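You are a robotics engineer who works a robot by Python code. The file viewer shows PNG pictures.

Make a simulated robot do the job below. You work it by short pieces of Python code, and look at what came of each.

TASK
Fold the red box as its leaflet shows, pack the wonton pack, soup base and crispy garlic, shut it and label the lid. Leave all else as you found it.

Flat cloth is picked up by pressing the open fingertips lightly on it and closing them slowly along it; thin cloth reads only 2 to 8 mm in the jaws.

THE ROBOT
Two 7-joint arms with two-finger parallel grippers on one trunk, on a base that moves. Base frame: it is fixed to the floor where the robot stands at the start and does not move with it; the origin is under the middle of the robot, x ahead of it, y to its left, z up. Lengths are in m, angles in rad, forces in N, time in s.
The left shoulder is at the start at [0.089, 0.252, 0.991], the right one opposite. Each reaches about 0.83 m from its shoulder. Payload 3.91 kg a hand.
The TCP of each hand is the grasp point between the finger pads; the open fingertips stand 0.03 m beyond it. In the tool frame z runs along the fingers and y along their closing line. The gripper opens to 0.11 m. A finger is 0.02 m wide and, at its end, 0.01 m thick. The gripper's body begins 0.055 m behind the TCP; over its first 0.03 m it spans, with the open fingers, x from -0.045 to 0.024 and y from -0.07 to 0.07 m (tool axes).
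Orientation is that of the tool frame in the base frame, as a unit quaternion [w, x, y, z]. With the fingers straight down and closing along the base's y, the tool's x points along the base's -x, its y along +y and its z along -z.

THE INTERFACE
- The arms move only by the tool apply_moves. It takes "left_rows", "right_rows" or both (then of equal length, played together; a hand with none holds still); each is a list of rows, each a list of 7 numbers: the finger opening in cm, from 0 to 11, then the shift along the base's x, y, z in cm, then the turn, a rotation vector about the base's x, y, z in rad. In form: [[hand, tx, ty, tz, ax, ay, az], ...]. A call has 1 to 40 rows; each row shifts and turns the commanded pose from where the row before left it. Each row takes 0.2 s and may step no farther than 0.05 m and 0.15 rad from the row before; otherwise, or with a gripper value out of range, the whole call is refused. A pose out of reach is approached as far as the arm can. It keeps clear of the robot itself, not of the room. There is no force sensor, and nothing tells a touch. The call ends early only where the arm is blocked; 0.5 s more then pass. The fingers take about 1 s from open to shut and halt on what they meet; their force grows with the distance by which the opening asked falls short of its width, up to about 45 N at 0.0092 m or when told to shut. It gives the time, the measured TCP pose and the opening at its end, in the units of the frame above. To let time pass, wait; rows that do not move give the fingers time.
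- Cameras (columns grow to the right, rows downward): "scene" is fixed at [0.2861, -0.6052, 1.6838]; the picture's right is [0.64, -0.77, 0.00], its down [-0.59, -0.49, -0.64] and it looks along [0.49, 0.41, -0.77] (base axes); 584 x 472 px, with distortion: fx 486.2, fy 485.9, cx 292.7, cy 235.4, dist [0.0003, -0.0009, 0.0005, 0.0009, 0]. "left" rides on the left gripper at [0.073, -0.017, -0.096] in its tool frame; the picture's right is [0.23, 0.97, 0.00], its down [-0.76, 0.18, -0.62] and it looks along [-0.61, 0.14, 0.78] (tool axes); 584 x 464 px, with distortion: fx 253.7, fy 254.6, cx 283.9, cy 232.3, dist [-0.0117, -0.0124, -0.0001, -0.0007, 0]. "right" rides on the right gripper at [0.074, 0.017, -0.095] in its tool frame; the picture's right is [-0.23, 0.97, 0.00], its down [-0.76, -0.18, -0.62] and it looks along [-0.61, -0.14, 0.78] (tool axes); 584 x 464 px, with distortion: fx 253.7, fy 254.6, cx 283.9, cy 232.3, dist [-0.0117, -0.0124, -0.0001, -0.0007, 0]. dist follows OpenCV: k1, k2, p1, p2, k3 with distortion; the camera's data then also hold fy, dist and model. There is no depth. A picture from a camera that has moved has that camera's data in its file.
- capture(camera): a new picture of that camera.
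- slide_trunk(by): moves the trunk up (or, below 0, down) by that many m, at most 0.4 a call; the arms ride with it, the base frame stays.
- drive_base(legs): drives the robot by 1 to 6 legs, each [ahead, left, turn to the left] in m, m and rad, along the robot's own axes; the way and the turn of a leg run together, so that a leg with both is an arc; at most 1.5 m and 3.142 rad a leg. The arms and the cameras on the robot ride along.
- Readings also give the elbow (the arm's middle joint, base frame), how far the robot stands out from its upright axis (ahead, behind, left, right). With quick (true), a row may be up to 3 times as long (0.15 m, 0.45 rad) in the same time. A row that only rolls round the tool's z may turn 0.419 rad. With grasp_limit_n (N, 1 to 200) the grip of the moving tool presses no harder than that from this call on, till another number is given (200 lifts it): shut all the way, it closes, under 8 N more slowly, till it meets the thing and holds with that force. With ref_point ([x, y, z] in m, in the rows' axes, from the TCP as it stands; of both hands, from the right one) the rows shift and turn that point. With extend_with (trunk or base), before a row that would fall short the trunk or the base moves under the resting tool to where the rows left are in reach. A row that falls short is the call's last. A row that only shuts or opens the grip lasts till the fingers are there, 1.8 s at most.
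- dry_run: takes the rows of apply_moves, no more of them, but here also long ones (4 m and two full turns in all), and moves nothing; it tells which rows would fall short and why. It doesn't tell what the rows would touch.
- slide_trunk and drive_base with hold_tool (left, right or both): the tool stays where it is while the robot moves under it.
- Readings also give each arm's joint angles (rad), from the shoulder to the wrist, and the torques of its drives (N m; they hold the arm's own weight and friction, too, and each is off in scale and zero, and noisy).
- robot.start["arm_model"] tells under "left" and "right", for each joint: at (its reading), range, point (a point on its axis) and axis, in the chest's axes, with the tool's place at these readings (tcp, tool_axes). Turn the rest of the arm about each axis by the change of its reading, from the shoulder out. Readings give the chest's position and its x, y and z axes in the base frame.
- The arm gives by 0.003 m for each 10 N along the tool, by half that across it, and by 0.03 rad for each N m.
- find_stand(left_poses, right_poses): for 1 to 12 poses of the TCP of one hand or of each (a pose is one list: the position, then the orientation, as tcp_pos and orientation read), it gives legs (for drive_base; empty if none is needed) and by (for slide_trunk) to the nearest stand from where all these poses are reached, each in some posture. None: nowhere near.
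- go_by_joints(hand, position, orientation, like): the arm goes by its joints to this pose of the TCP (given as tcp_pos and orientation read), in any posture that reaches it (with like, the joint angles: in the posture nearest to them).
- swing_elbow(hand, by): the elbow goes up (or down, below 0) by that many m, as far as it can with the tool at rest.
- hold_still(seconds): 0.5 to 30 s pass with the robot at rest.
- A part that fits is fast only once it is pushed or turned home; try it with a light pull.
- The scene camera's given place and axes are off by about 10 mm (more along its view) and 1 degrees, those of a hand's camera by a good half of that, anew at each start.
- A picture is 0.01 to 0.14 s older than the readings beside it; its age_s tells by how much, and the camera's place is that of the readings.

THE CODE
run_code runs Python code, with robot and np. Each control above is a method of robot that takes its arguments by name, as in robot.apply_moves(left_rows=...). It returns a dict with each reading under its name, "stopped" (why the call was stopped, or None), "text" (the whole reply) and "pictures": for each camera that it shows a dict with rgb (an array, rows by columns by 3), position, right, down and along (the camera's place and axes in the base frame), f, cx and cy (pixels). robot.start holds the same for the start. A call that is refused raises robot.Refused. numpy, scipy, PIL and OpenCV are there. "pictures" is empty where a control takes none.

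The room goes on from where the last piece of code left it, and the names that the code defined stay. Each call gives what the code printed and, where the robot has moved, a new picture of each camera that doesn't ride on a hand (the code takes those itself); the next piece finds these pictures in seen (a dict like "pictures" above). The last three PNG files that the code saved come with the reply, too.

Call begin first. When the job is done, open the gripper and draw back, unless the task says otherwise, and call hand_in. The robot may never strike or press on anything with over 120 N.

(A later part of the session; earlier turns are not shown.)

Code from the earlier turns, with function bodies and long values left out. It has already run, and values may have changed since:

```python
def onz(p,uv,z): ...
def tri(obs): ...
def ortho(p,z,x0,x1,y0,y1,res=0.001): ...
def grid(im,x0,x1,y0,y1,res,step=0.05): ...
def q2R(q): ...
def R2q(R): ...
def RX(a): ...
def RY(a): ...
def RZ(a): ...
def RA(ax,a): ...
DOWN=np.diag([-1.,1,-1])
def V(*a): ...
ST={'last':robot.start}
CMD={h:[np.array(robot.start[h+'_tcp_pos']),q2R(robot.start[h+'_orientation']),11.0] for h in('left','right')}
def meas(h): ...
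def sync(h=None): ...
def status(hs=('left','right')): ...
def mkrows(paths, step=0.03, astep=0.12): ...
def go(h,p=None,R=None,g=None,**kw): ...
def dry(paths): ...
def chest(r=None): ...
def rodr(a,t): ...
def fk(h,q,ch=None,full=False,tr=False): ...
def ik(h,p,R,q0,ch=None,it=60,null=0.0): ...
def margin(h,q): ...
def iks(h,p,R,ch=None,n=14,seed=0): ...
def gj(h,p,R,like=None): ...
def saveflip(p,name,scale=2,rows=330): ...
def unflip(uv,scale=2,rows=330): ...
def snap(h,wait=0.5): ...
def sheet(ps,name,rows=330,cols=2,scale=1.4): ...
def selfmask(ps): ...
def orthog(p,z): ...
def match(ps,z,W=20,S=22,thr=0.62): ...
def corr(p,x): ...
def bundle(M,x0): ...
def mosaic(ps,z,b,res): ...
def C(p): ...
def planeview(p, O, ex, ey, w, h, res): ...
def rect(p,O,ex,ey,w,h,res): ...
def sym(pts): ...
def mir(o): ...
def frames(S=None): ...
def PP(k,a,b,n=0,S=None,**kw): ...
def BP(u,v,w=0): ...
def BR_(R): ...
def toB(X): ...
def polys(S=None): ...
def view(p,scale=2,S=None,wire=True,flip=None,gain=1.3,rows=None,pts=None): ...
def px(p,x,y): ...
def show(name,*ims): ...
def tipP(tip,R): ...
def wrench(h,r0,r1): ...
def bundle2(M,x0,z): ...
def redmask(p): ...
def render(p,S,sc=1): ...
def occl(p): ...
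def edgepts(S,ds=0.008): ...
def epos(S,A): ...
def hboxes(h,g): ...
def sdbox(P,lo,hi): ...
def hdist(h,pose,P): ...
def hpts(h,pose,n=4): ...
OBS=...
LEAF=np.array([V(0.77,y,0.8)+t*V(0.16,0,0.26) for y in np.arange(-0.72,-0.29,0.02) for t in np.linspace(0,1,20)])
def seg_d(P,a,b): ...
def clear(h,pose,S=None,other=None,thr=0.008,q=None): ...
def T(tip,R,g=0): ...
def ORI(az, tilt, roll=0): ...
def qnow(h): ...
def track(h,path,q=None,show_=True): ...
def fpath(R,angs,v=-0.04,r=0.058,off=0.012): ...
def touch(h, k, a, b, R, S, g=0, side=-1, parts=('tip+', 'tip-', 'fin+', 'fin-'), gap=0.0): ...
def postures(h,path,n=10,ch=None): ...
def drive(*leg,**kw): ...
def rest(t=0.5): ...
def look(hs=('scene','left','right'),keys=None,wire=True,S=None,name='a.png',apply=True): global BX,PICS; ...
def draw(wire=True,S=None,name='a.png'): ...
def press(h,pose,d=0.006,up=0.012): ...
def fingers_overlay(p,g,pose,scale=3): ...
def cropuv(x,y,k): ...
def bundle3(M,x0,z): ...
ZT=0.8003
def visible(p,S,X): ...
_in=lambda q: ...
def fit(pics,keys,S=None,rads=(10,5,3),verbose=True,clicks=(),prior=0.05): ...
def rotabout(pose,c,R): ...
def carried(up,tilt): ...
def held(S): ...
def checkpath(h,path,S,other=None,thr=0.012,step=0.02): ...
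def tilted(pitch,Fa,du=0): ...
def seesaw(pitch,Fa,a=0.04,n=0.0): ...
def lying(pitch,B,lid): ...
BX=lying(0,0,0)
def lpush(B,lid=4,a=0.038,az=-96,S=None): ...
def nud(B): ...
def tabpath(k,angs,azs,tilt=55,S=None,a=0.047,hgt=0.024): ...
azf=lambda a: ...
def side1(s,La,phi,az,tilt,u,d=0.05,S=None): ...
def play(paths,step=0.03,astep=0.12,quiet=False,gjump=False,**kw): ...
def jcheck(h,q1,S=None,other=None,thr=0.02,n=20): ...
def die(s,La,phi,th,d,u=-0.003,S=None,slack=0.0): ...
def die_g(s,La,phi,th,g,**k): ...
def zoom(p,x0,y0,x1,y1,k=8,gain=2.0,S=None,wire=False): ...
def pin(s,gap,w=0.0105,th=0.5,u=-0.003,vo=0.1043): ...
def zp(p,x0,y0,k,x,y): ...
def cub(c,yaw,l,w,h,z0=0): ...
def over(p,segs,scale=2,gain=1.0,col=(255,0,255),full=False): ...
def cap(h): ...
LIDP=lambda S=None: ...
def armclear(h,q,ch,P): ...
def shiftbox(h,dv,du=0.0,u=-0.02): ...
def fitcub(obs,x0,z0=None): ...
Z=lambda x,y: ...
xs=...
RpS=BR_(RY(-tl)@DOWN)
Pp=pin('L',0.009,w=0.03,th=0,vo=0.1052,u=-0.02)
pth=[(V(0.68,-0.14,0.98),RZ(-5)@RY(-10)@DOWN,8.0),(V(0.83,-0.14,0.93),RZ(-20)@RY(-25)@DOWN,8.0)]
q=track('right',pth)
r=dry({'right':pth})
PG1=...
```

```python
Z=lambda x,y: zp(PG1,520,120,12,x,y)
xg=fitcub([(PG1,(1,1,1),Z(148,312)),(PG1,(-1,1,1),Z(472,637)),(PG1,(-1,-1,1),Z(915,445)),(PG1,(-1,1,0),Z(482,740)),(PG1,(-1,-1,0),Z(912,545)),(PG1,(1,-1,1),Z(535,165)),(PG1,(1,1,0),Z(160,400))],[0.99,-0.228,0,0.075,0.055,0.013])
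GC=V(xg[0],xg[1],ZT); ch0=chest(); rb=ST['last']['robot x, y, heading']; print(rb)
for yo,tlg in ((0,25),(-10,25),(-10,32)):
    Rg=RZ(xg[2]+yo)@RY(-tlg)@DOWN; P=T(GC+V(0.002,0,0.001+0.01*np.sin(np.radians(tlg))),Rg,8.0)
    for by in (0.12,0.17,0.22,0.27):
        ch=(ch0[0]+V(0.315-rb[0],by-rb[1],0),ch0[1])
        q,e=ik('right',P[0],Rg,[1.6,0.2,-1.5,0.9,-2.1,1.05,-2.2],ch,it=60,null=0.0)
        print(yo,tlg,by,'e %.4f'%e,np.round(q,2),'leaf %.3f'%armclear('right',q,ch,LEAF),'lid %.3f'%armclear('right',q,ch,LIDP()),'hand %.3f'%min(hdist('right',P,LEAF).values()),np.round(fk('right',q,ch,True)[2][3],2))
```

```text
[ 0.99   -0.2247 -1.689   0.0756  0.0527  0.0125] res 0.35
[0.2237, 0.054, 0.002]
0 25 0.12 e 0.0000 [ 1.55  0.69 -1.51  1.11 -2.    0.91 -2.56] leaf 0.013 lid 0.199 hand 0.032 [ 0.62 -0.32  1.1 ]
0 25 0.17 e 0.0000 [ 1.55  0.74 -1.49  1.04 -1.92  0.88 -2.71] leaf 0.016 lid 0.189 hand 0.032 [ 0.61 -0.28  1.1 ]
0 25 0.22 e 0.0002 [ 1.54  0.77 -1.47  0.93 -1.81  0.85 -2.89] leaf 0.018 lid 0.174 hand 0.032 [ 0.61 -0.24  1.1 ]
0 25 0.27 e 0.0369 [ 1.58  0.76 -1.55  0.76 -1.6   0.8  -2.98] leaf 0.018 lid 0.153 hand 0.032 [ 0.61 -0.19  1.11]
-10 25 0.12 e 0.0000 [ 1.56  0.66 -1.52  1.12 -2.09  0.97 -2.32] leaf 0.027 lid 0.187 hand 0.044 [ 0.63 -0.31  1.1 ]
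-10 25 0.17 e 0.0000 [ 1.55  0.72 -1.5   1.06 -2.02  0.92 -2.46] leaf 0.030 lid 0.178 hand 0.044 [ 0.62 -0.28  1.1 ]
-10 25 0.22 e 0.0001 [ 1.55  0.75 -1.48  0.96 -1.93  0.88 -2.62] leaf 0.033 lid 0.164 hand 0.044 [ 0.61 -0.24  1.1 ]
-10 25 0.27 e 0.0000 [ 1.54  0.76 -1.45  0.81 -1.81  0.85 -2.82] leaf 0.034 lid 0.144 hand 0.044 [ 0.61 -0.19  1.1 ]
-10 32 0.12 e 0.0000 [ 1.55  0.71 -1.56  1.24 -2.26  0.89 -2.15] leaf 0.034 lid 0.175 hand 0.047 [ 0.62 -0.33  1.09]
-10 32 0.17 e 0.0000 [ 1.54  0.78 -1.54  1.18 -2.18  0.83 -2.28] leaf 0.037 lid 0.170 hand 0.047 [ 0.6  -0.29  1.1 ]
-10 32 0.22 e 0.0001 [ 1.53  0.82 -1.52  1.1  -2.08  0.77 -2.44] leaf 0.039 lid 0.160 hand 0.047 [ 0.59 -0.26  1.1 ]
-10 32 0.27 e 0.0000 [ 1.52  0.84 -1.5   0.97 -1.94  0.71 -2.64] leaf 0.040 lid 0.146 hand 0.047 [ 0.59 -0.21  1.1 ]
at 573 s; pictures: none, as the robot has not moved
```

```python
play({'left':[(V(0.585,0.30,0.99),DOWN,3.2)]})
r=drive(0.09,0.14,0.0,hold_tool='right'); print(r['stands out']); CMD['right'][2]=8.0; status()
tlg=28; Rg=RZ(xg[2]-10)@RY(-tlg)@DOWN; GG=T(GC+V(0.002,0,0.001+0.01*np.sin(np.radians(tlg))),Rg,8.0)
pth=[(GG[0]+V(-0.025,0.03,0.05),Rg,8.0),(GG[0]+V(-0.008,0.002,0.03),Rg,8.0),GG]
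checkpath('right',pth,BX,CMD['left'],thr=0.03); q=track('right',pth); print(armclear('right',q,None,LEAF)); r=dry({'right':pth})
if 'every row' in r['text']:
    play({'right':pth[:1]}); rest(); print(armclear('right',qnow('right'),None,LEAF)); pr=cap('right'); PG2=pr
    show('a.png',over(pr,cub(GC,xg[2],xg[3],xg[4],xg[5])))
```

```text
left p [0.5847 0.3003 0.993 ] err mm [-0.3  0.3  3. ] rot err [ 0.  -0.1 -0.1] gap 0.0321 q [1.642, 1.054, -1.29, 2.314, -1.653, 1.688, -1.909] elbow [0.4563, 0.5817, 1.1476]
None [0.3173, 0.1883, 0.003] [0.3437, 0.1901, 1.2006]
[0.552, 0.28, 0.595, 0.596]
left p [0.6754 0.439  0.9929] err mm [0. 0. 0.] rot err [0. 0. 0.] gap 0.0321 q [1.641, 1.054, -1.29, 2.313, -1.653, 1.688, -1.909] elbow [0.5477, 0.718, 1.1452]
right p [ 0.8292 -0.143   0.931 ] err mm [0. 0. 0.] rot err [0. 0. 0.] gap 0.08 q [1.665, 1.059, -1.527, 1.96, -2.187, 1.328, -1.808] elbow [0.5416, -0.3408, 1.146]
right 12 steps; nearest: {'tip+/table': (1.0, 11), 'tip-/table': (1.0, 11), 'fin+/table': (27.0, 11), 'fin-/table': (27.0, 11)}
right track: min margin 0.59 err 0.0000 [ 1.62  0.76 -1.66  1.07 -1.97  0.81 -2.42]
0.03465951380469523
every row is in reach
right p [ 0.9532 -0.1926  0.8824] err mm [-0.  -0.8 -0.1] rot err [ 0.   0.1 -0.3] gap 0.08 q [1.616, 0.855, -1.517, 1.351, -2.103, 1.002, -2.283] elbow [0.5899, -0.2958, 1.1229]
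0.07397345755456089
at 580 s; pictures: scene, a.png
```

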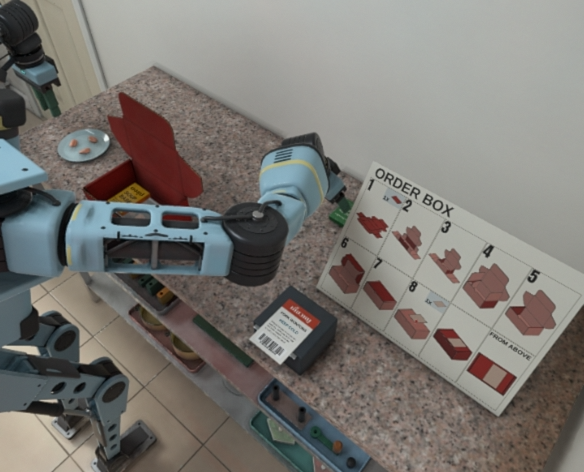

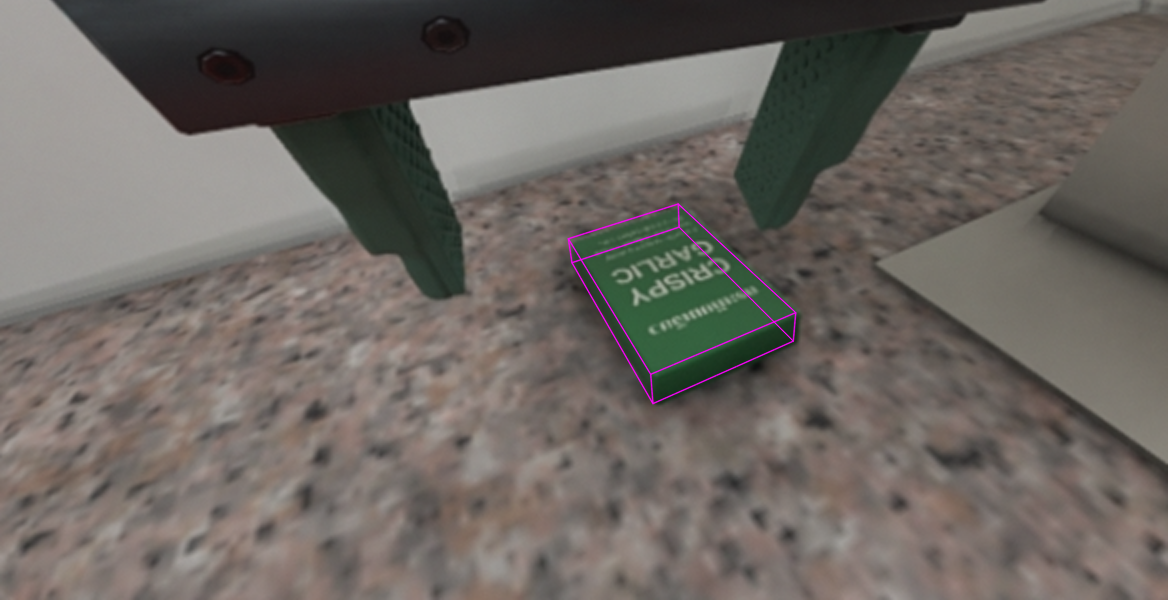

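```python
play({'right':pth[1:]},step=0.012); rest(); print(armclear('right',qnow('right'),None,LEAF))
play({'right':[(None,None,0)]},gjump=True,grasp_limit_n=15); r=rest(0.8); print(r['right_finger_gap'])
G0=meas('right'); offG=G0[1].T@(GC-G0[0]); offG[1]=0
play({'right':[(CMD['right'][0]+V(-0.004,0.004,0.02),None,None),(CMD['right'][0]+V(-0.02,0.03,0.05),None,None)]},step=0.012); r1=rest(); print(r1['right_finger_gap'])
pr=cap('right'); p_,R_=meas('right')
show('a.png',over(pr,cub(p_+R_@offG,xg[2]-10,xg[3],xg[4],xg[5])))
```

```text
right p [ 0.9786 -0.2237  0.8331] err mm [ 0.4 -1.9  0.6] rot err [ 0.   0.2 -0.2] gap 0.08 q [1.548, 0.754, -1.511, 1.059, -2.032, 0.857, -2.459] elbow [0.6092, -0.2683, 1.0982]
0.03273537560272427
right p [ 0.9784 -0.2236  0.8333] err mm [ 0.2 -1.8  0.8] rot err [ 0.   0.1 -0.3] gap 0.054 q [1.548, 0.754, -1.511, 1.061, -2.033, 0.857, -2.456] elbow [0.607, -0.2684, 1.0967]
0.054
right p [ 0.9588 -0.1929  0.8827] err mm [ 0.6 -1.1  0.2] rot err [ 0.   0.1 -0.3] gap 0.054 q [1.616, 0.84, -1.508, 1.321, -2.098, 1.002, -2.3] elbow [0.595, -0.2884, 1.1198]
0.054
at 588 s; pictures: scene, a.png
```

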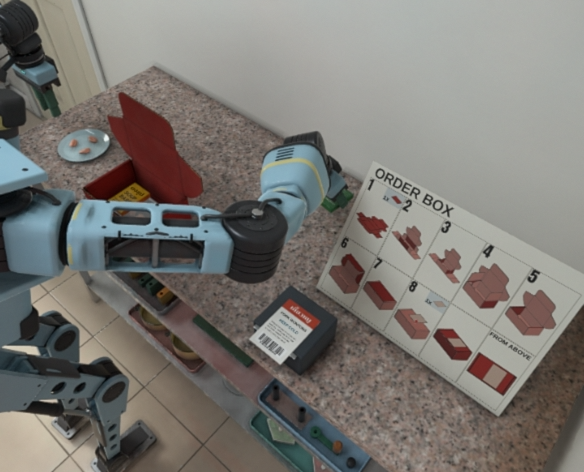

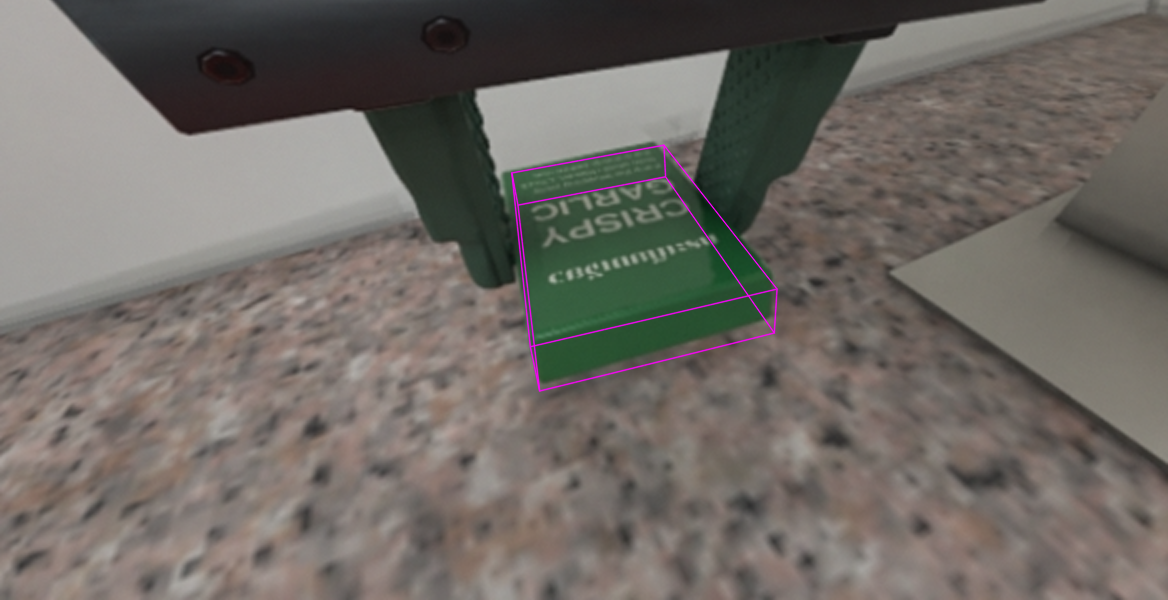

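```python
play({'right':[(V(0.90,-0.16,0.93),Rg,0),(V(0.81,-0.14,0.96),RY(-tlg)@DOWN,0)]},step=0.025,quiet=True)
drive(-0.11,-0.035,0)
RpG=BR_(RZ(-1.5)@RY(-tlg)@DOWN); PGg=(BP(0.003,-0.038,0.0232)-RpG@offG,RpG,0)
path=[(V(0.65,-0.09,0.96),RpG,0),(PGg[0]+V(-0.02,-0.02,0.10),RpG,0),(PGg[0]+V(-0.005,0,0.075),RpG,0)]
CMD['right'][2]=5.5; checkpath('right',[(p,R,5.5) for p,R,g in path]+[(PGg[0],RpG,6.2)],BX,CMD['left'],thr=0.016); CMD['right'][2]=0
track('right',path+[PGg]); r=dry({'right':path+[PGg]})
if 'every row' in r['text']:
    play({'right':path},step=0.025); S1=look(keys=['x','y','yaw'],apply=False)
    show('b.png',over(PICS['right'],cub(BP(0.003,0.037,0.023),BX['yaw'],xs[3],xs[4],xs[5])+cub(BP(0.003,-0.038,0.023),BX['yaw'],xg[3],xg[4],0)))
```

```text
None [0.2031, 0.1566, -0.003] [0.2326, 0.1569, 1.2005]
right 21 steps; nearest: {'fin-/FR': (15.5, 20), 'fin-/Rs': (15.8, 20), 'body/Rs': (13.9, 20), 'tip-/Ri': (16.0, 20), 'fin-/Ri': (13.9, 20), 'body/Ri': (13.9, 20)}
right track: min margin 0.21 err 0.0000 [ 1.77  0.31 -1.94  1.9  -2.36  1.34 -1.29]
every row is in reach
right p [0.6543 0.1151 0.9314] err mm [-0.8  0.8 -0.1] rot err [ 0.3  0.2 -0. ] gap 0.0539 q [1.644, 0.372, -1.573, 2.018, -2.34, 1.637, -1.475] elbow [0.5583, -0.1889, 1.1056]
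n 196 med px 0.23 x=0.6691 y=0.1552 yaw=-1.2(0.2)
at 595 s; pictures: scene, a.png, s.png, b.png
```

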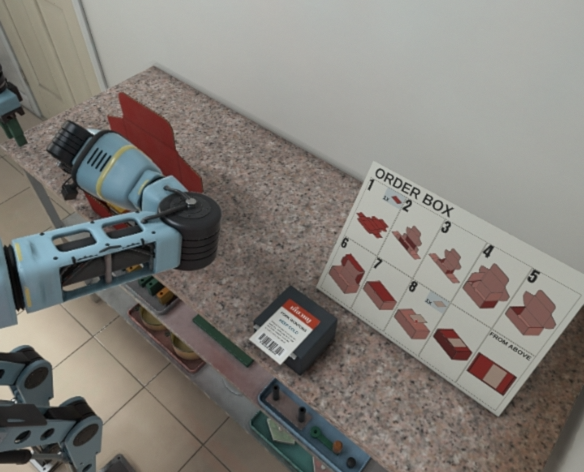

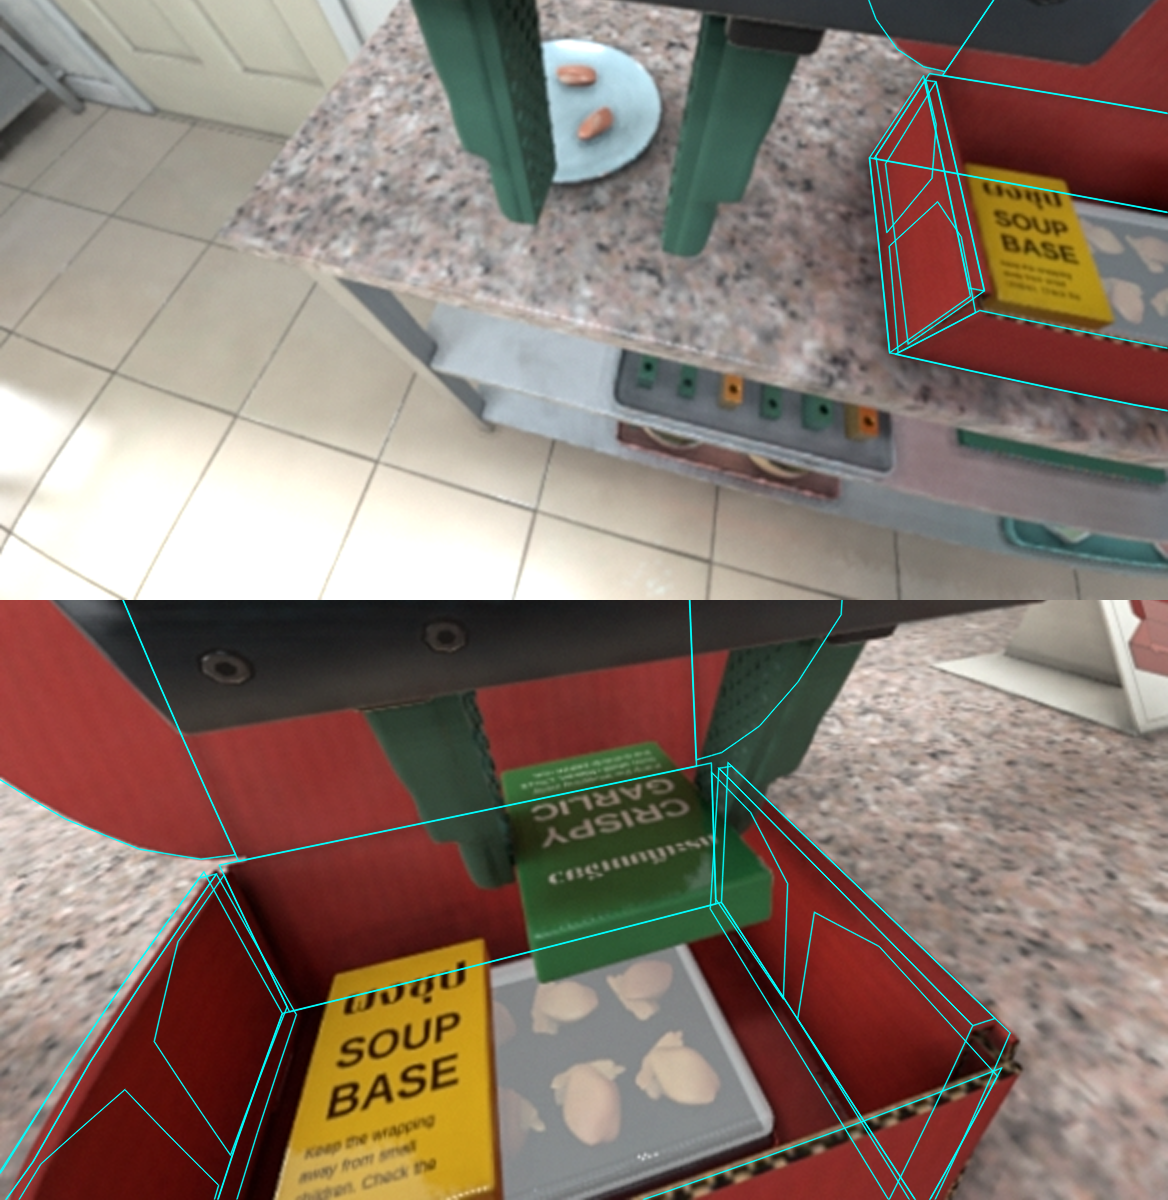

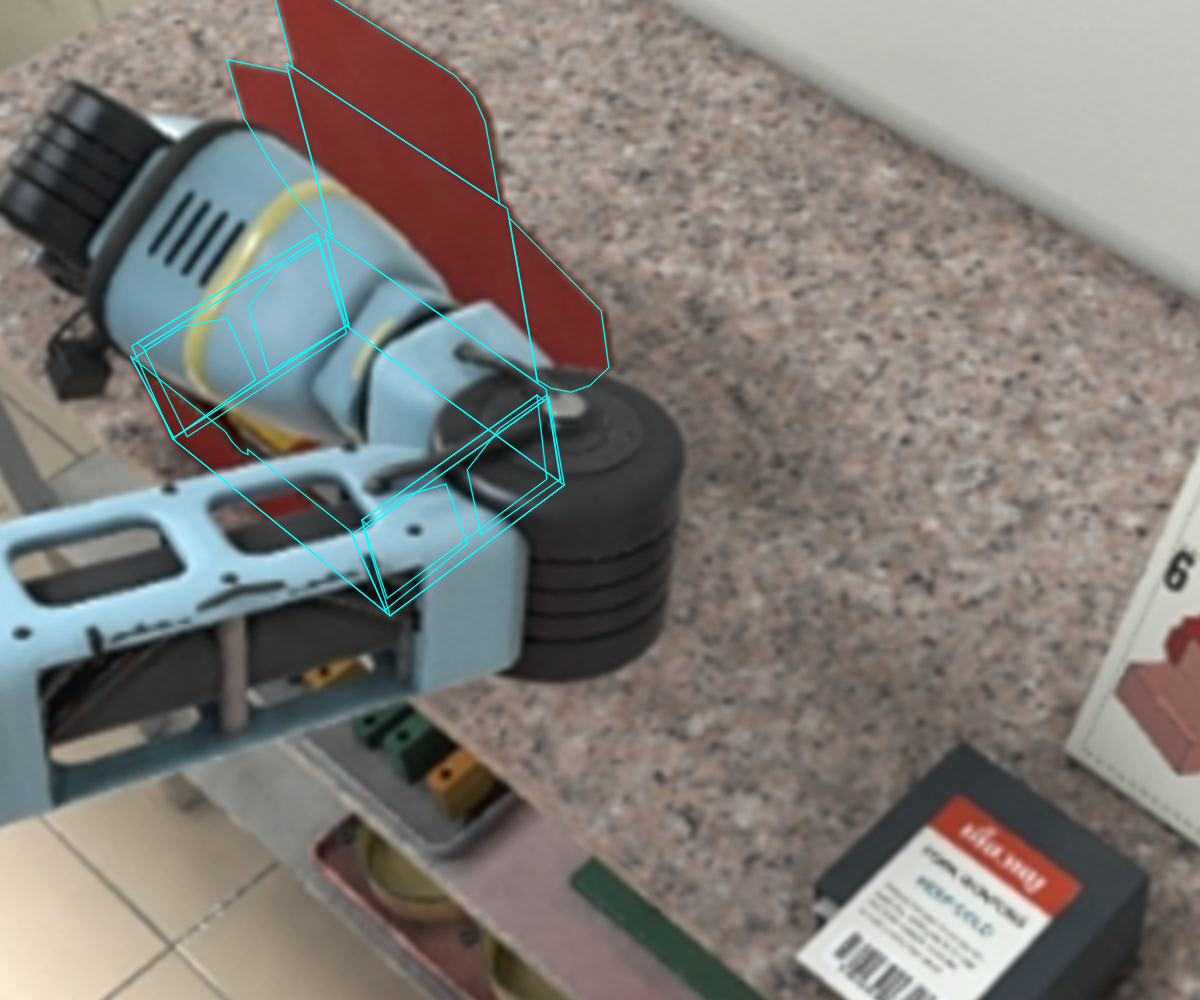

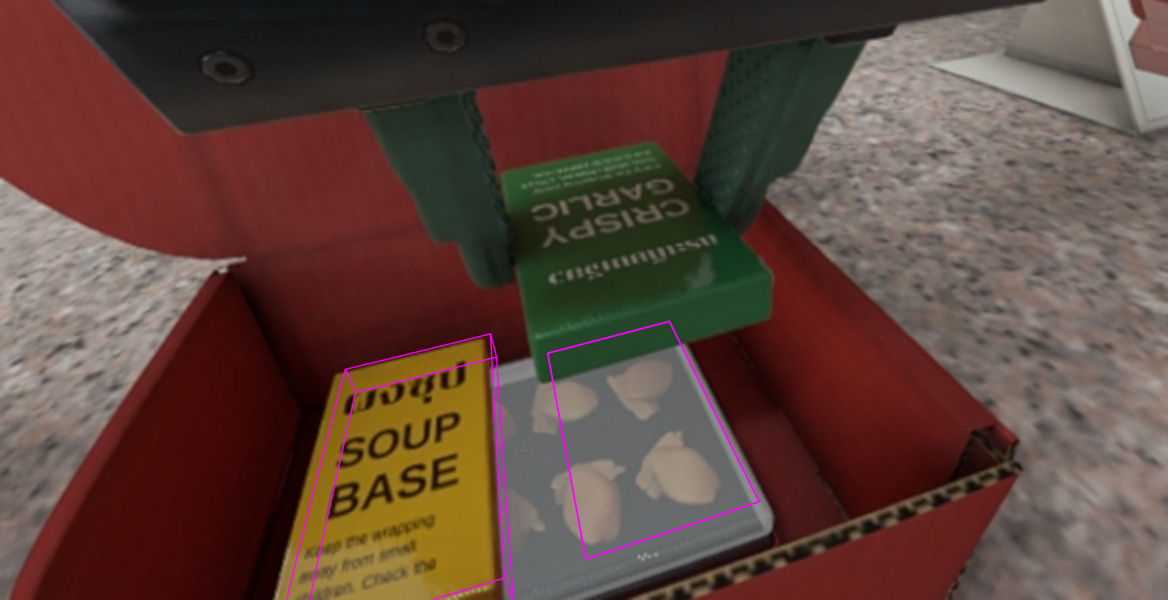

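```python
BX.update(x=0.6692,y=0.1535,yaw=-1.1)
pl=PICS['left']; pr=PICS['right']; view(pl,2,BX,False); view(pr,2,BX,False)
for a,b in (((965,164),(337,372)),((1067,178),(484,339))):
    X,e=tri([(pl,px(pl,*a)),(pr,px(pr,*b))]); print(toB(X),e)
for h in (0.016,0.019,0.022,0.025):
    c=[toB(onz(pr,px(pr,*xy),BX['z']+h)) for xy in ((684,342),(776,536))]; print(h,c)
```

```text
[0.0433 0.0654 0.037 ] [0.35391715626421766, 0.5829151295241348]
[0.0435 0.0097 0.0379] [1.2061673268830801, 1.8688798258650468]
0.016 [array([ 0.0336, -0.0696,  0.0172]), array([-0.0417, -0.0678,  0.0172])]
0.019 [array([ 0.0309, -0.0686,  0.0202]), array([-0.043 , -0.0669,  0.0202])]
0.022 [array([ 0.0283, -0.0676,  0.0232]), array([-0.0443, -0.066 ,  0.0232])]
0.025 [array([ 0.0257, -0.0667,  0.0262]), array([-0.0456, -0.0651,  0.0262])]
at 595 s; pictures: none, as the robot has not moved
```

```python
RpG=BR_(RZ(-1.5)@RY(-tlg)@DOWN); PGg=(BP(0.003,-0.0375,0.0240)-RpG@offG,RpG,0)
play({'right':[(PGg[0]+V(0,0,0.01),RpG,0)]},step=0.012); r0=rest()
play({'right':[PGg]},step=0.004); r1=rest(); print(wrench('right',r0,r1))
play({'right':[(None,None,6.1)]},gjump=True,quiet=True); rest(0.5)
play({'right':[(PGg[0]+V(-0.005,0,0.075),RpG,6.1),(PGg[0]+V(-0.03,-0.01,0.13),BR_(RY(-10)@DOWN),6.1)]},step=0.015,grasp_limit_n=200)
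look(keys=['x','y','yaw','F','B','lid','L','R'],wire=False)
```

```text
right p [0.6595 0.1186 0.8672] err mm [-0.4  2.1 -0.1] rot err [ 0.1  0.1 -0.1] gap 0.0539 q [1.555, 0.356, -1.662, 1.92, -2.463, 1.525, -1.47] elbow [0.5486, -0.1807, 1.0729]
right p [0.659  0.1177 0.8584] err mm [-0.9  1.2  1.1] rot err [ 0.4  0.1 -0. ] gap 0.0539 q [1.543, 0.356, -1.672, 1.906, -2.48, 1.51, -1.47] elbow [0.5481, -0.1832, 1.0671]
[ 0.7887  2.4397 -3.9549]
right p [0.6296 0.1077 0.9881] err mm [-0.3  1.2  0.8] rot err [-0.   0.4 -0.1] gap 0.0611 q [1.717, 0.389, -1.398, 1.979, -1.888, 1.73, -1.592] elbow [0.5643, -0.1935, 1.1297]
n 299 med px 0.18 x=0.6688 y=0.1552 yaw=-1.2(0.1) F=85.4(0.3) B=86.7(0.5) lid=1.6(0.7) L=91.3(0.2) R=87.7(0.2)
at 603 s; pictures: scene, a.png, s.png
```

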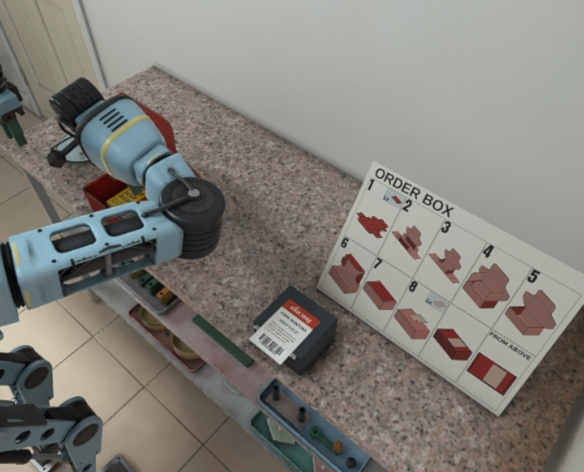

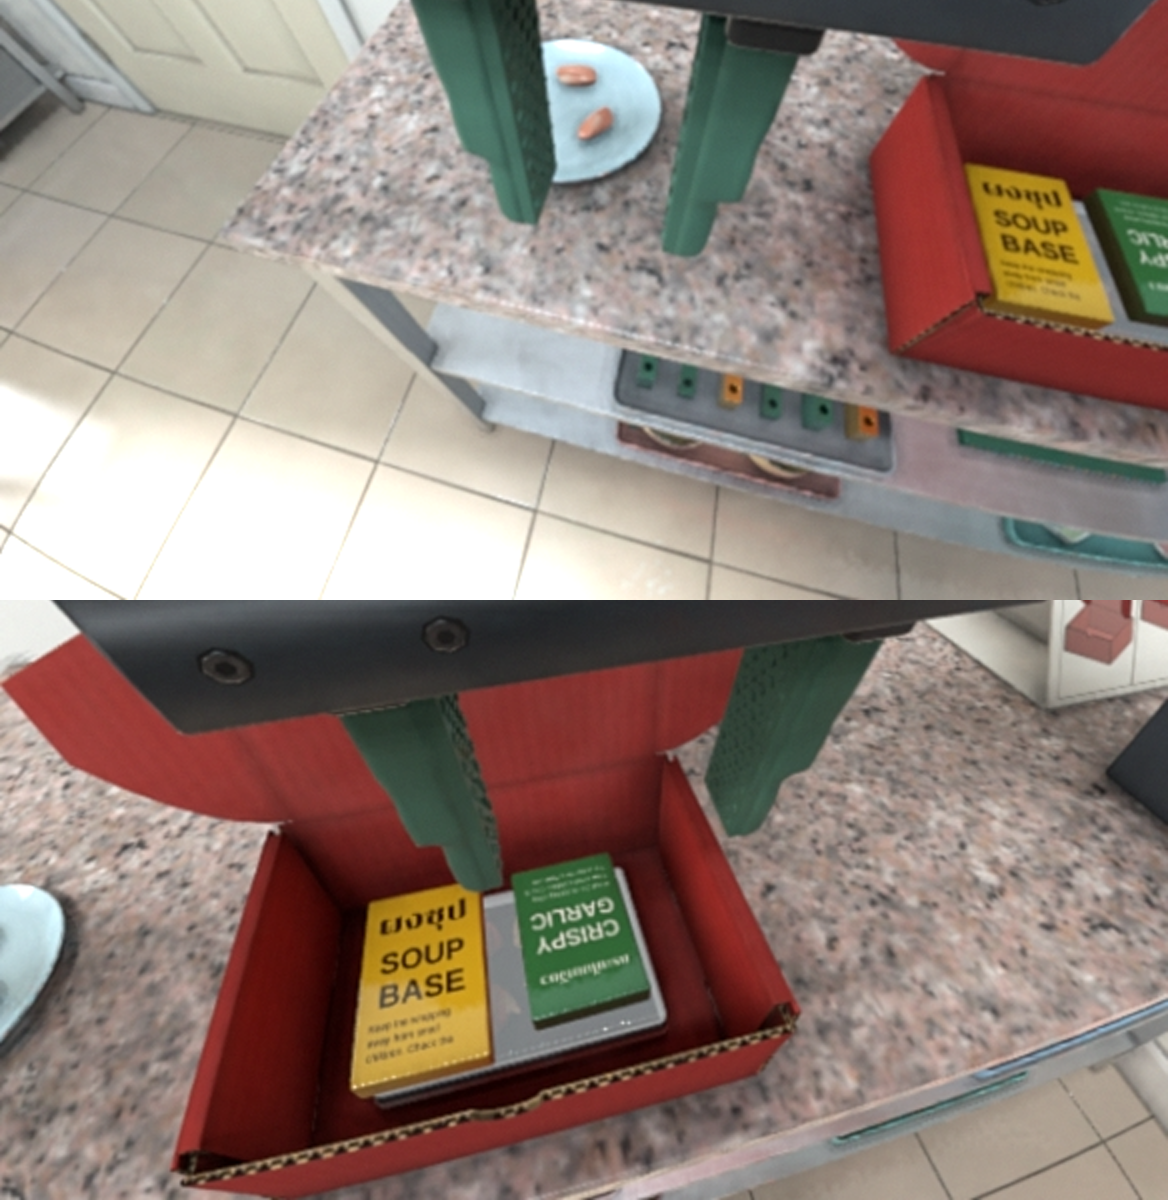

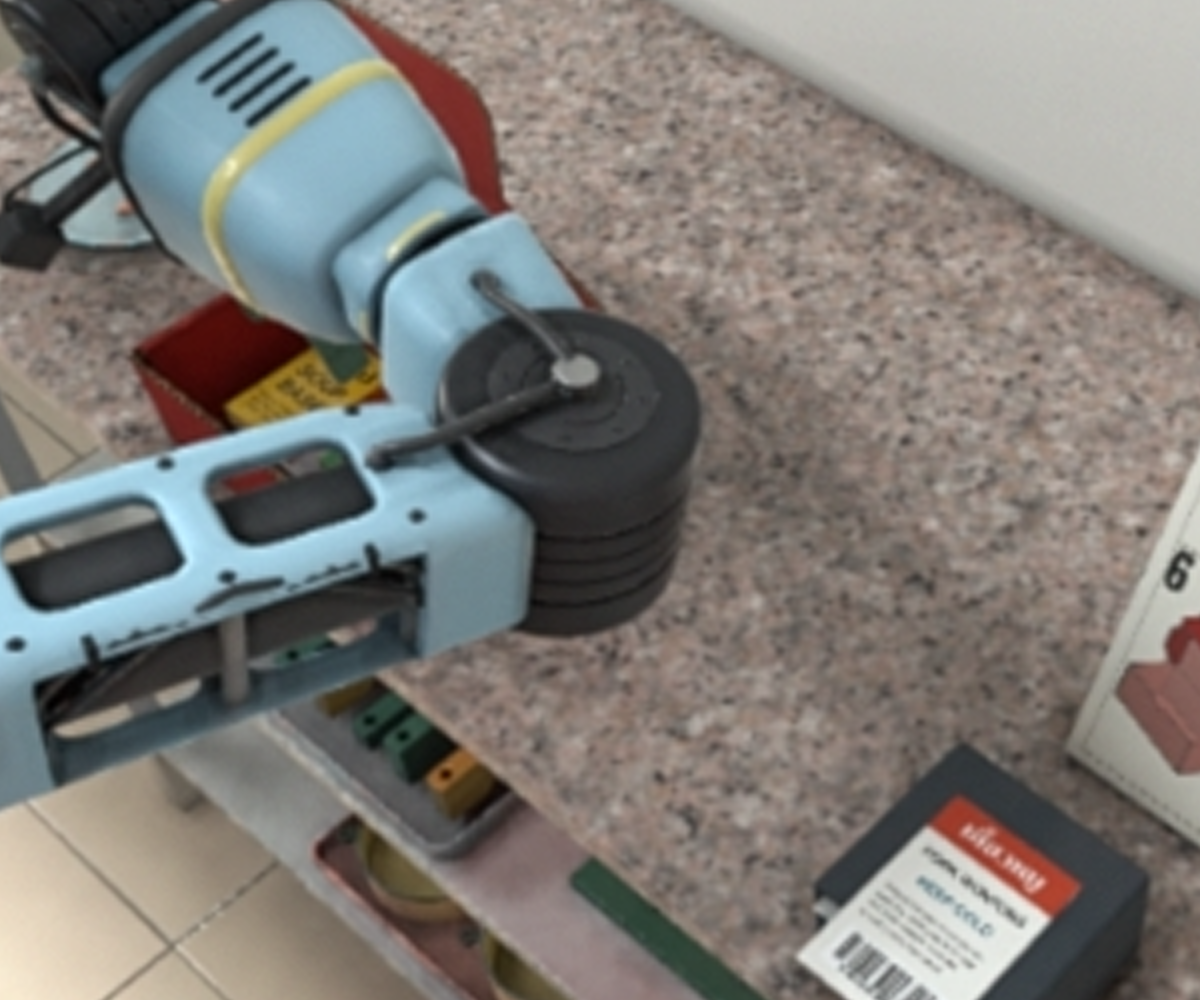

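```python
BX.update(x=0.669,y=0.1545,yaw=-1.15,F=86.3,B=87.3,lid=0.8,L=89.5,R=87.8)
OBS.pop('wonton',None)
def dustpose(s,psi,gam=20,a=0.022,sl=None,g=0.1,S=None):
    S=dict(S or BX,**{'D'+s:psi}); o,Rk=frames(S)['D'+s]; es=frames(S)['lid'][1][:,0]; ea=Rk[:,0]
    c,s_=np.cos(np.radians(gam)),np.sin(np.radians(gam)); sl=0.079-0.035*s_/c if sl is None else sl
    z=-c*ea-s_*es; x=-s_*ea+c*es; R=np.c_[x,np.cross(z,x),z]
    return T(o+a*ea+sl*es,R,g)
def tpose(Tang,v,camside,a=0.0,g=0,S=None,gam=0):
    # fingers pinch the tuck flap radially; camside +1: camera towards +v
    S=dict(S or BX,T=Tang); o,Rk=frames(S)['T']; ea=Rk[:,0]; ev=Rk[:,1]
    c,s_=np.cos(np.radians(gam)),np.sin(np.radians(gam))
    z=-c*ea-s_*camside*ev; x=camside*c*ev-s_*ea; R=np.c_[x,np.cross(z,x),z]
    return T(o+a*ea+v*ev,R,g)
ch0=chest(); rb=ST['last']['robot x, y, heading']; print(rb,ST['last']['trunk travel left (down, up)'])
def chat(bx,by,dz=0): return (ch0[0]+V(bx-rb[0],by-rb[1],dz),ch0[1])
def runq(h,poses,q,ch,null=0.15):
    worst=9; em=0; out=[]
    for P in poses:
        q,e=ik(h,P[0],P[1],q,ch,it=25,null=null); worst=min(worst,margin(h,q).min()); em=max(em,e); out.append(q)
    return worst,em,out
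for gam in (0,20,35):
    ps=[dustpose('L',p,gam) for p in range(0,136,9)]
    print('gam',gam,clear('left',ps[-1],dict(BX,DL=135),tpose(0,-0.03,-1,g=0.2)))
    for bx,by in ((0.2,0.157),(0.2,0.08),(0.14,0.157),(0.14,0.08),(0.26,0.157)):
        ch=chat(bx,by); q0,e=ik('left',ps[0][0],ps[0][1],[1.0,0.7,-0.8,1.5,-1.5,1.3,-0.8],ch,it=80,null=0.2)
        w,em,qs=runq('left',ps,q0,ch); print('  ',bx,by,'m %.2f e %.4f'%(w,em),np.round(qs[0],2),np.round(qs[8],2),np.round(qs[-1],2))
```

```text
[0.2028, 0.1565, -0.003] [-0.451, 0.063]
gam 0 {'tip+/lid': 7.1, 'tip+/DL': -0.8, 'tip-/DL': -0.8, 'fin+/DL': -0.8, 'fin-/DL': -0.8}
   0.2 0.157 m 0.17 e 0.0000 [ 1.06  0.58 -0.73  1.24 -0.73  1.23 -1.56] [ 0.99  0.75 -1.31  2.15 -0.73 -0.97 -1.59] [ 0.71 -0.23 -0.84  1.48 -1.46 -1.66 -1.9 ]
   0.2 0.08 m 0.31 e 0.0000 [ 1.1   0.7  -0.78  1.13 -0.59  1.37 -1.65] [ 0.71  0.91 -0.96  2.18 -0.75 -0.71 -1.58] [ 0.61 -0.09 -0.73  1.7  -1.42 -1.55 -1.97]
   0.14 0.157 m 0.18 e 0.0000 [ 1.27  0.44 -0.85  0.82 -0.66  1.38 -1.68] [ 1.11  0.7  -1.31  1.97 -0.67 -0.86 -1.53] [ 0.9  -0.22 -0.85  1.26 -1.29 -1.67 -1.8 ]
   0.14 0.08 m 0.33 e 0.0001 [ 1.34  0.51 -0.93  0.65 -0.55  1.55 -1.76] [ 0.89  0.86 -1.04  2.   -0.69 -0.64 -1.54] [ 0.8  -0.07 -0.75  1.49 -1.29 -1.57 -1.89]
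   0.26 0.157 m 0.16 e 0.0000 [ 0.86  0.67 -0.63  1.53 -0.78  1.14 -1.49] [ 0.79  0.77 -1.24  2.3  -0.83 -1.01 -1.68] [ 0.52 -0.24 -0.87  1.65 -1.6  -1.65 -1.96]
gam 20 {'tip+/lid': 4.5, 'tip+/DL': -0.8, 'tip-/DL': -0.8, 'fin+/DL': -0.8, 'fin-/DL': -0.8}
   0.2 0.157 m 0.02 e 0.5248 [ 1.21  0.68 -0.91  1.37 -0.96  1.15 -1.33] [ 0.33 -0.13 -0.23  2.25 -2.84  1.08 -0.18] [ 2.02 -0.14 -2.19  1.59 -2.17  1.94  2.53]
   0.2 0.08 m 0.02 e 0.5378 [ 1.23  0.8  -0.93  1.29 -0.83  1.26 -1.46] [ 0.35  0.18 -0.14  2.27 -2.84  1.04 -0.04] [ 1.89  0.17 -2.05  1.81 -2.47  1.99  2.41]
   0.14 0.157 m 0.02 e 0.1650 [ 1.38  0.53 -1.    1.01 -0.89  1.26 -1.46] [ 0.58  0.13 -0.37  2.05 -2.84  1.02  0.16] [ 1.97 -0.13 -2.17  1.37 -2.27  1.84  2.35]
   0.14 0.08 m 0.02 e 0.1817 [ 1.42  0.62 -1.05  0.89 -0.78  1.39 -1.58] [ 0.55  0.34 -0.28  2.07 -2.84  0.95  0.15] [ 2.01  0.08 -2.2   1.59 -2.34  1.83  2.39]
   0.26 0.157 m 0.02 e 0.3332 [ 1.05  0.79 -0.82  1.66 -1.02  1.06 -1.24] [ 0.09 -0.38 -0.16  2.41 -2.84  1.08 -0.54] [ 0.52 -0.33 -0.77  1.77 -1.37 -1.72 -2.12]
gam 35 {'tip+/lid': 3.8, 'tip+/DL': -0.8, 'tip-/DL': -0.8, 'fin+/DL': -0.8, 'fin-/DL': -0.8}
   0.2 0.157 m 0.02 e 0.0173 [ 1.36  0.71 -1.08  1.45 -1.14  1.13 -1.14] [ 1.18  0.69 -1.17  2.2  -2.84  1.26  1.04] [ 2.04 -0.02 -2.09  1.64 -2.07  1.79  2.46]
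   0.2 0.08 m 0.02 e 0.0243 [ 1.37  0.83 -1.08  1.38 -1.02  1.22 -1.29] [ 0.94  0.86 -0.87  2.25 -2.77  1.13  0.84] [ 2.05  0.2  -2.1   1.83 -2.19  1.79  2.46]
   0.14 0.157 m 0.03 e 0.0001 [ 1.49  0.56 -1.14  1.09 -1.06  1.22 -1.29] [ 1.3   0.66 -1.22  1.99 -2.78  1.13  1.01] [ 1.99 -0.03 -2.05  1.41 -2.16  1.71  2.27]
   0.14 0.08 m 0.02 e 0.0036 [ 1.51  0.66 -1.17  1.02 -0.96  1.32 -1.43] [ 1.18  0.84 -1.05  2.04 -2.68  1.01  0.86] [ 2.    0.19 -2.06  1.61 -2.25  1.7   2.28]
   0.26 0.157 m 0.02 e 0.0465 [ 1.24  0.83 -1.01  1.72 -1.21  1.06 -1.01] [ 1.1   0.73 -1.2   2.39 -2.84  1.39  1.1 ] [ 2.1  -0.06 -2.12  1.82 -1.97  1.83  2.66]
at 603 s; pictures: none, as the robot has not moved
```

```python
HR=tpose(0,-0.045,-1,a=-0.002,g=0.2)
for gam,a,sl in ((40,0.025,0.06),(45,0.028,0.062),(50,0.03,0.065),(55,0.035,0.068)):
    ps=[dustpose('L',p,gam,a=a,sl=sl) for p in range(0,136,9)]
    for p in (0,90,120,132): print('gam',gam,p,{k:v for k,v in clear('left',dustpose('L',p,gam,a=a,sl=sl),dict(BX,DL=p),HR,thr=0.015).items() if '/DL' not in k or k[:3] not in('tip','fin')})
    for bx,by in ((0.2,0.157),(0.16,0.157),(0.16,0.1),(0.16,0.22)):
        ch=chat(bx,by); q0,e=ik('left',ps[0][0],ps[0][1],[1.5,0.7,-1.3,1.5,-1.2,1.3,-1.2],ch,it=80,null=0.2)
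        w,em,qs=runq('left',ps,q0,ch); 
        qh,eh=ik('right',HR[0],HR[1],[1.9,0.5,-1.5,1.3,-1.5,1.7,-1],ch,it=80,null=0.2)
        print('  ',bx,by,'m %.2f e %.4f'%(w,em),np.round(qs[0],2),np.round(qs[8],2),np.round(qs[-1],2),'| hold m %.2f e %.3f'%(margin('right',qh).min(),eh),np.round(qh,2))
```

```text
gam 40 0 {}
gam 40 90 {}
gam 40 120 {'tip+/lid': 10.0}
gam 40 132 {'tip+/lid': 5.9, 'tip-/lid': 13.1, 'joint/O.body': 12.7}
   0.2 0.157 m 0.12 e 0.0001 [ 1.5   0.74 -1.24  1.47 -1.12  1.1  -1.08] [ 1.38  0.72 -1.32  2.19 -2.71  1.29  1.13] [ 2.06  0.01 -2.05  1.65 -2.02  1.74  2.43] | hold m 0.02 e 0.189 [ 1.95  0.25 -1.5   1.33 -1.54  1.66 -2.98]
   0.16 0.157 m 0.17 e 0.0001 [ 1.55  0.63 -1.26  1.25 -1.08  1.16 -1.18] [ 1.46  0.69 -1.36  2.05 -2.65  1.19  1.09] [ 2.03  0.01 -2.02  1.5  -2.07  1.7   2.3 ] | hold m 0.02 e 0.234 [ 1.96  0.16 -1.52  1.09 -1.54  1.65 -2.98]
   0.16 0.1 m 0.16 e 0.0001 [ 1.56  0.72 -1.26  1.21 -1.01  1.23 -1.29] [ 1.36  0.84 -1.23  2.09 -2.6   1.11  0.97] [ 2.04  0.18 -2.03  1.66 -2.14  1.7   2.3 ] | hold m 0.02 e 0.235 [ 1.97 -0.01 -1.52  0.92 -1.54  1.65 -2.98]
   0.16 0.22 m 0.20 e 0.0001 [ 1.55  0.52 -1.27  1.25 -1.15  1.1  -1.08] [ 1.6   0.52 -1.52  1.97 -2.67  1.23  1.26] [ 1.99 -0.17 -2.    1.29 -2.04  1.72  2.25] | hold m 0.02 e 0.246 [ 1.96  0.33 -1.51  1.22 -1.54  1.66 -2.98]
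gam 45 0 {}
gam 45 90 {}
gam 45 120 {'tip+/lid': 11.7}
gam 45 132 {'tip+/lid': 7.3, 'tip-/lid': 14.8, 'body/T': 13.1, 'joint/O.body': 7.2}
   0.2 0.157 m 0.28 e 0.0001 [ 1.55  0.73 -1.28  1.49 -1.18  1.13 -1.01] [ 1.53  0.72 -1.43  2.17 -2.56  1.29  1.17] [ 2.07  0.05 -2.01  1.66 -1.98  1.7   2.4 ] | hold m 0.02 e 0.189 [ 1.95  0.25 -1.5   1.33 -1.54  1.66 -2.98]
   0.16 0.157 m 0.32 e 0.0001 [ 1.6   0.63 -1.3   1.27 -1.14  1.18 -1.12] [ 1.58  0.69 -1.45  2.03 -2.51  1.2   1.11] [ 2.04  0.04 -1.98  1.51 -2.02  1.67  2.27] | hold m 0.02 e 0.234 [ 1.96  0.16 -1.52  1.09 -1.54  1.65 -2.98]
   0.16 0.1 m 0.30 e 0.0001 [ 1.6   0.72 -1.3   1.24 -1.07  1.24 -1.23] [ 1.5   0.84 -1.34  2.07 -2.47  1.14  0.98] [ 2.04  0.21 -1.98  1.66 -2.09  1.67  2.26] | hold m 0.02 e 0.235 [ 1.97 -0.01 -1.52  0.92 -1.54  1.65 -2.98]
   0.16 0.22 m 0.26 e 0.0001 [ 1.61  0.51 -1.31  1.26 -1.2   1.13 -1.02] [ 1.69  0.51 -1.57  1.94 -2.51  1.23  1.25] [ 2.   -0.14 -1.96  1.3  -1.99  1.68  2.23] | hold m 0.02 e 0.246 [ 1.96  0.33 -1.51  1.22 -1.54  1.66 -2.98]
gam 50 0 {}
gam 50 90 {}
gam 50 120 {'tip+/lid': 12.9}
gam 50 132 {'tip+/lid': 8.5, 'body/T': 9.3, 'wrist/O.body': 12.8, 'joint/O.body': 0.9}
   0.2 0.157 m 0.34 e 0.0000 [ 1.61  0.72 -1.33  1.5  -1.24  1.16 -0.94] [ 1.65  0.71 -1.5   2.14 -2.41  1.29  1.17] [ 2.08  0.09 -1.97  1.66 -1.93  1.67  2.35] | hold m 0.02 e 0.189 [ 1.95  0.25 -1.5   1.33 -1.54  1.66 -2.98]
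   0.16 0.157 m 0.37 e 0.0000 [ 1.65  0.62 -1.35  1.29 -1.19  1.2  -1.05] [ 1.68  0.67 -1.51  1.99 -2.36  1.21  1.1 ] [ 2.04  0.08 -1.95  1.51 -1.96  1.63  2.23] | hold m 0.02 e 0.234 [ 1.96  0.16 -1.52  1.09 -1.54  1.65 -2.98]
   0.16 0.1 m 0.37 e 0.0000 [ 1.66  0.71 -1.35  1.26 -1.13  1.26 -1.16] [ 1.61  0.83 -1.42  2.04 -2.33  1.16  0.97] [ 2.04  0.24 -1.94  1.65 -2.03  1.63  2.21] | hold m 0.02 e 0.235 [ 1.97 -0.01 -1.52  0.92 -1.54  1.65 -2.98]
   0.16 0.22 m 0.29 e 0.0000 [ 1.66  0.5  -1.35  1.27 -1.25  1.16 -0.95] [ 1.77  0.49 -1.61  1.91 -2.36  1.23  1.23] [ 2.02 -0.11 -1.93  1.3  -1.93  1.65  2.2 ] | hold m 0.02 e 0.246 [ 1.96  0.33 -1.51  1.22 -1.54  1.66 -2.98]
gam 55 0 {}
gam 55 90 {}
gam 55 120 {}
gam 55 132 {'tip+/lid': 11.7, 'body/T': 7.6, 'wrist/O.body': 12.8, 'joint/O.body': 0.8}
   0.2 0.157 m 0.38 e 0.0000 [ 1.67  0.71 -1.37  1.51 -1.28  1.2  -0.89] [ 1.73  0.69 -1.54  2.11 -2.27  1.3   1.16] [ 2.08  0.12 -1.93  1.66 -1.87  1.63  2.32] | hold m 0.02 e 0.189 [ 1.95  0.25 -1.5   1.33 -1.54  1.66 -2.98]
   0.16 0.157 m 0.40 e 0.0000 [ 1.71  0.61 -1.39  1.3  -1.24  1.24 -1.  ] [ 1.76  0.65 -1.55  1.96 -2.23  1.23  1.07] [ 2.05  0.1  -1.91  1.51 -1.9   1.6   2.19] | hold m 0.02 e 0.234 [ 1.96  0.16 -1.52  1.09 -1.54  1.65 -2.98]
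   0.16 0.1 m 0.40 e 0.0000 [ 1.71  0.71 -1.39  1.28 -1.19  1.28 -1.11] [ 1.69  0.81 -1.47  2.01 -2.2   1.2   0.94] [ 2.05  0.27 -1.91  1.64 -1.96  1.6   2.17] | hold m 0.02 e 0.235 [ 1.97 -0.01 -1.52  0.92 -1.54  1.65 -2.98]
   0.16 0.22 m 0.32 e 0.0000 [ 1.71  0.49 -1.4   1.27 -1.29  1.2  -0.9 ] [ 1.82  0.47 -1.63  1.87 -2.22  1.24  1.19] [ 2.03 -0.08 -1.9   1.31 -1.87  1.62  2.17] | hold m 0.02 e 0.246 [ 1.96  0.33 -1.51  1.22 -1.54  1.66 -2.98]
at 603 s; pictures: none, as the robot has not moved
```

```python
ch=chat(0.18,0.155)
for gh,v,a in ((-25,-0.04,0.005),(-35,-0.04,0.01),(-45,-0.04,0.015)):
    HR=tpose(0,v,1,a=a,g=0.2,gam=gh)
    qh,eh=ik('right',HR[0],HR[1],[1.9,0.5,-1.5,1.3,-1.5,1.7,-0.3],ch,it=80,null=0.2)
    print(gh,'hold m %.2f e %.3f'%(margin('right',qh).min(),eh),np.round(qh,2),{k:v for k,v in clear('right',HR,BX,thr=0.015).items() if k[:3] not in('tip','fin')})
    for gam,a,sl in ((45,0.028,0.062),(50,0.03,0.065)):
        ps=[dustpose('L',p,gam,a=a,sl=sl) for p in range(0,136,9)]
        q0,e=ik('left',ps[0][0],ps[0][1],[1.5,0.7,-1.3,1.5,-1.2,1.3,-1.2],ch,it=80,null=0.2); w,em,qs=runq('left',ps,q0,ch)
        HP=hpts('right',HR); d=min((min(hdist('left',ps[-1],P).values()),n) for n,P in HP.items())
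        pl_=fk('left',qs[-1],ch,True)[2]; pr_=fk('right',qh,ch,True)[2]
        dd=seg_d(np.linspace(pl_[5],pl_[3],12),pr_[5],pr_[3]).min()
        print('   gam',gam,'hands',np.round(d[0],3),d[1],'forearm axes %.3f'%dd,'fore/lid %.3f'%min(armclear('left',q,ch,LIDP()) for q in qs))
```

```text
-25 hold m 0.70 e 0.000 [ 1.91  0.43 -1.49  1.38 -1.32  1.3  -0.63] {'body/T': 12.0}
   gam 45 hands 0.018 body forearm axes 0.197 fore/lid 0.071
   gam 50 hands 0.018 body forearm axes 0.188 fore/lid 0.066
-35 hold m 0.79 e 0.000 [ 1.82  0.51 -1.39  1.42 -1.28  1.22 -0.69] {}
   gam 45 hands 0.023 tip- forearm axes 0.209 fore/lid 0.071
   gam 50 hands 0.023 tip- forearm axes 0.202 fore/lid 0.066
-45 hold m 0.87 e 0.000 [ 1.72  0.56 -1.29  1.45 -1.21  1.14 -0.78] {}
   gam 45 hands 0.024 tip- forearm axes 0.220 fore/lid 0.071
   gam 50 hands 0.024 tip- forearm axes 0.216 fore/lid 0.066
at 603 s; pictures: none, as the robot has not moved
```

```python
def off(P,d,g=None): return (P[0]-d*P[1][:,2],P[1],P[2] if g is None else g)
HR=tpose(0,-0.045,1,a=0.012,g=0,gam=-35)
DP=lambda s,p,g=0.1,S=None: dustpose(s,p,47,a=0.029,sl=0.063,g=g,S=S)
preH=off(HR,0.10,3.5)
pthR=[(V(0.62,0.06,1.10),BR_(RZ(-40)@DOWN),3.5),(preH[0]+V(-0.06,0,0.01),preH[1],3.5),preH]
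checkpath('right',pthR,BX,CMD['left'],thr=0.03); track('right',pthR+[HR]); r1=dry({'right':pthR+[HR]})
preL=off(DP('L',0),0.08,3.0)
pthL=[(V(0.68,0.41,1.02),BR_(RZ(-40)@DOWN),3.0),preL]
checkpath('left',pthL,BX,CMD['right'],thr=0.03); full=pthL+[DP('L',p) for p in range(0,136,15)]; track('left',full); r2=dry({'left':full})
```

```text
right 19 steps; nearest: {}
right track: min margin 0.33 err 0.0001 [ 1.87  0.58 -1.46  1.54 -1.24  1.16 -0.65]
every row is in reach
left 22 steps; nearest: {}
left track: min margin 0.12 err 0.0001 [ 2.02  0.09 -1.93  1.68 -2.01  1.75  2.37]
left hand would fall short: row 15, 16 (row 15: the arm would meet the other arm; short by 0.012 m and 0.244 rad; the last pose is in reach with the trunk moved by -0.1 m; with extend_with the robot looks for a place from which the rows are in reach)
at 603 s; pictures: scene
```

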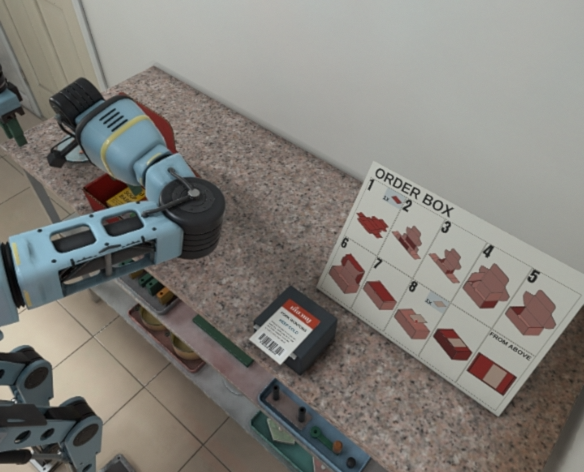

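```python
play({'right':pthR},step=0.03,grasp_limit_n=200)
r2=dry({'left':full})
play({'left':pthL},step=0.03,grasp_limit_n=200)
S1=look(keys=['x','y','yaw','B','lid','T','DL','DR'],apply=False)
```

```text
right p [0.7436 0.0356 1.1237] err mm [-0.4  2.2 -0.7] rot err [0.2 0.3 0.1] gap 0.0351 q [1.859, 0.648, -1.208, 1.52, -1.23, 1.429, -0.654] elbow [0.531, -0.2755, 1.1842]
every row is in reach
left p [0.7463 0.3512 1.0213] err mm [-0.7  1.2 -1.1] rot err [-0.1 -0.  -0. ] gap 0.03 q [1.599, 0.826, -1.169, 1.504, -1.161, 1.306, -1.002] elbow [0.4888, 0.6332, 1.1278]
n 601 med px 0.53 x=0.6683 y=0.1516 yaw=-0.8(0.1) B=85.6(0.2) lid=3.5(0.4) T=-1.8(0.9) DL=1.0(0.6) DR=2.7(1.0)
at 613 s; pictures: scene, a.png, s.png
```

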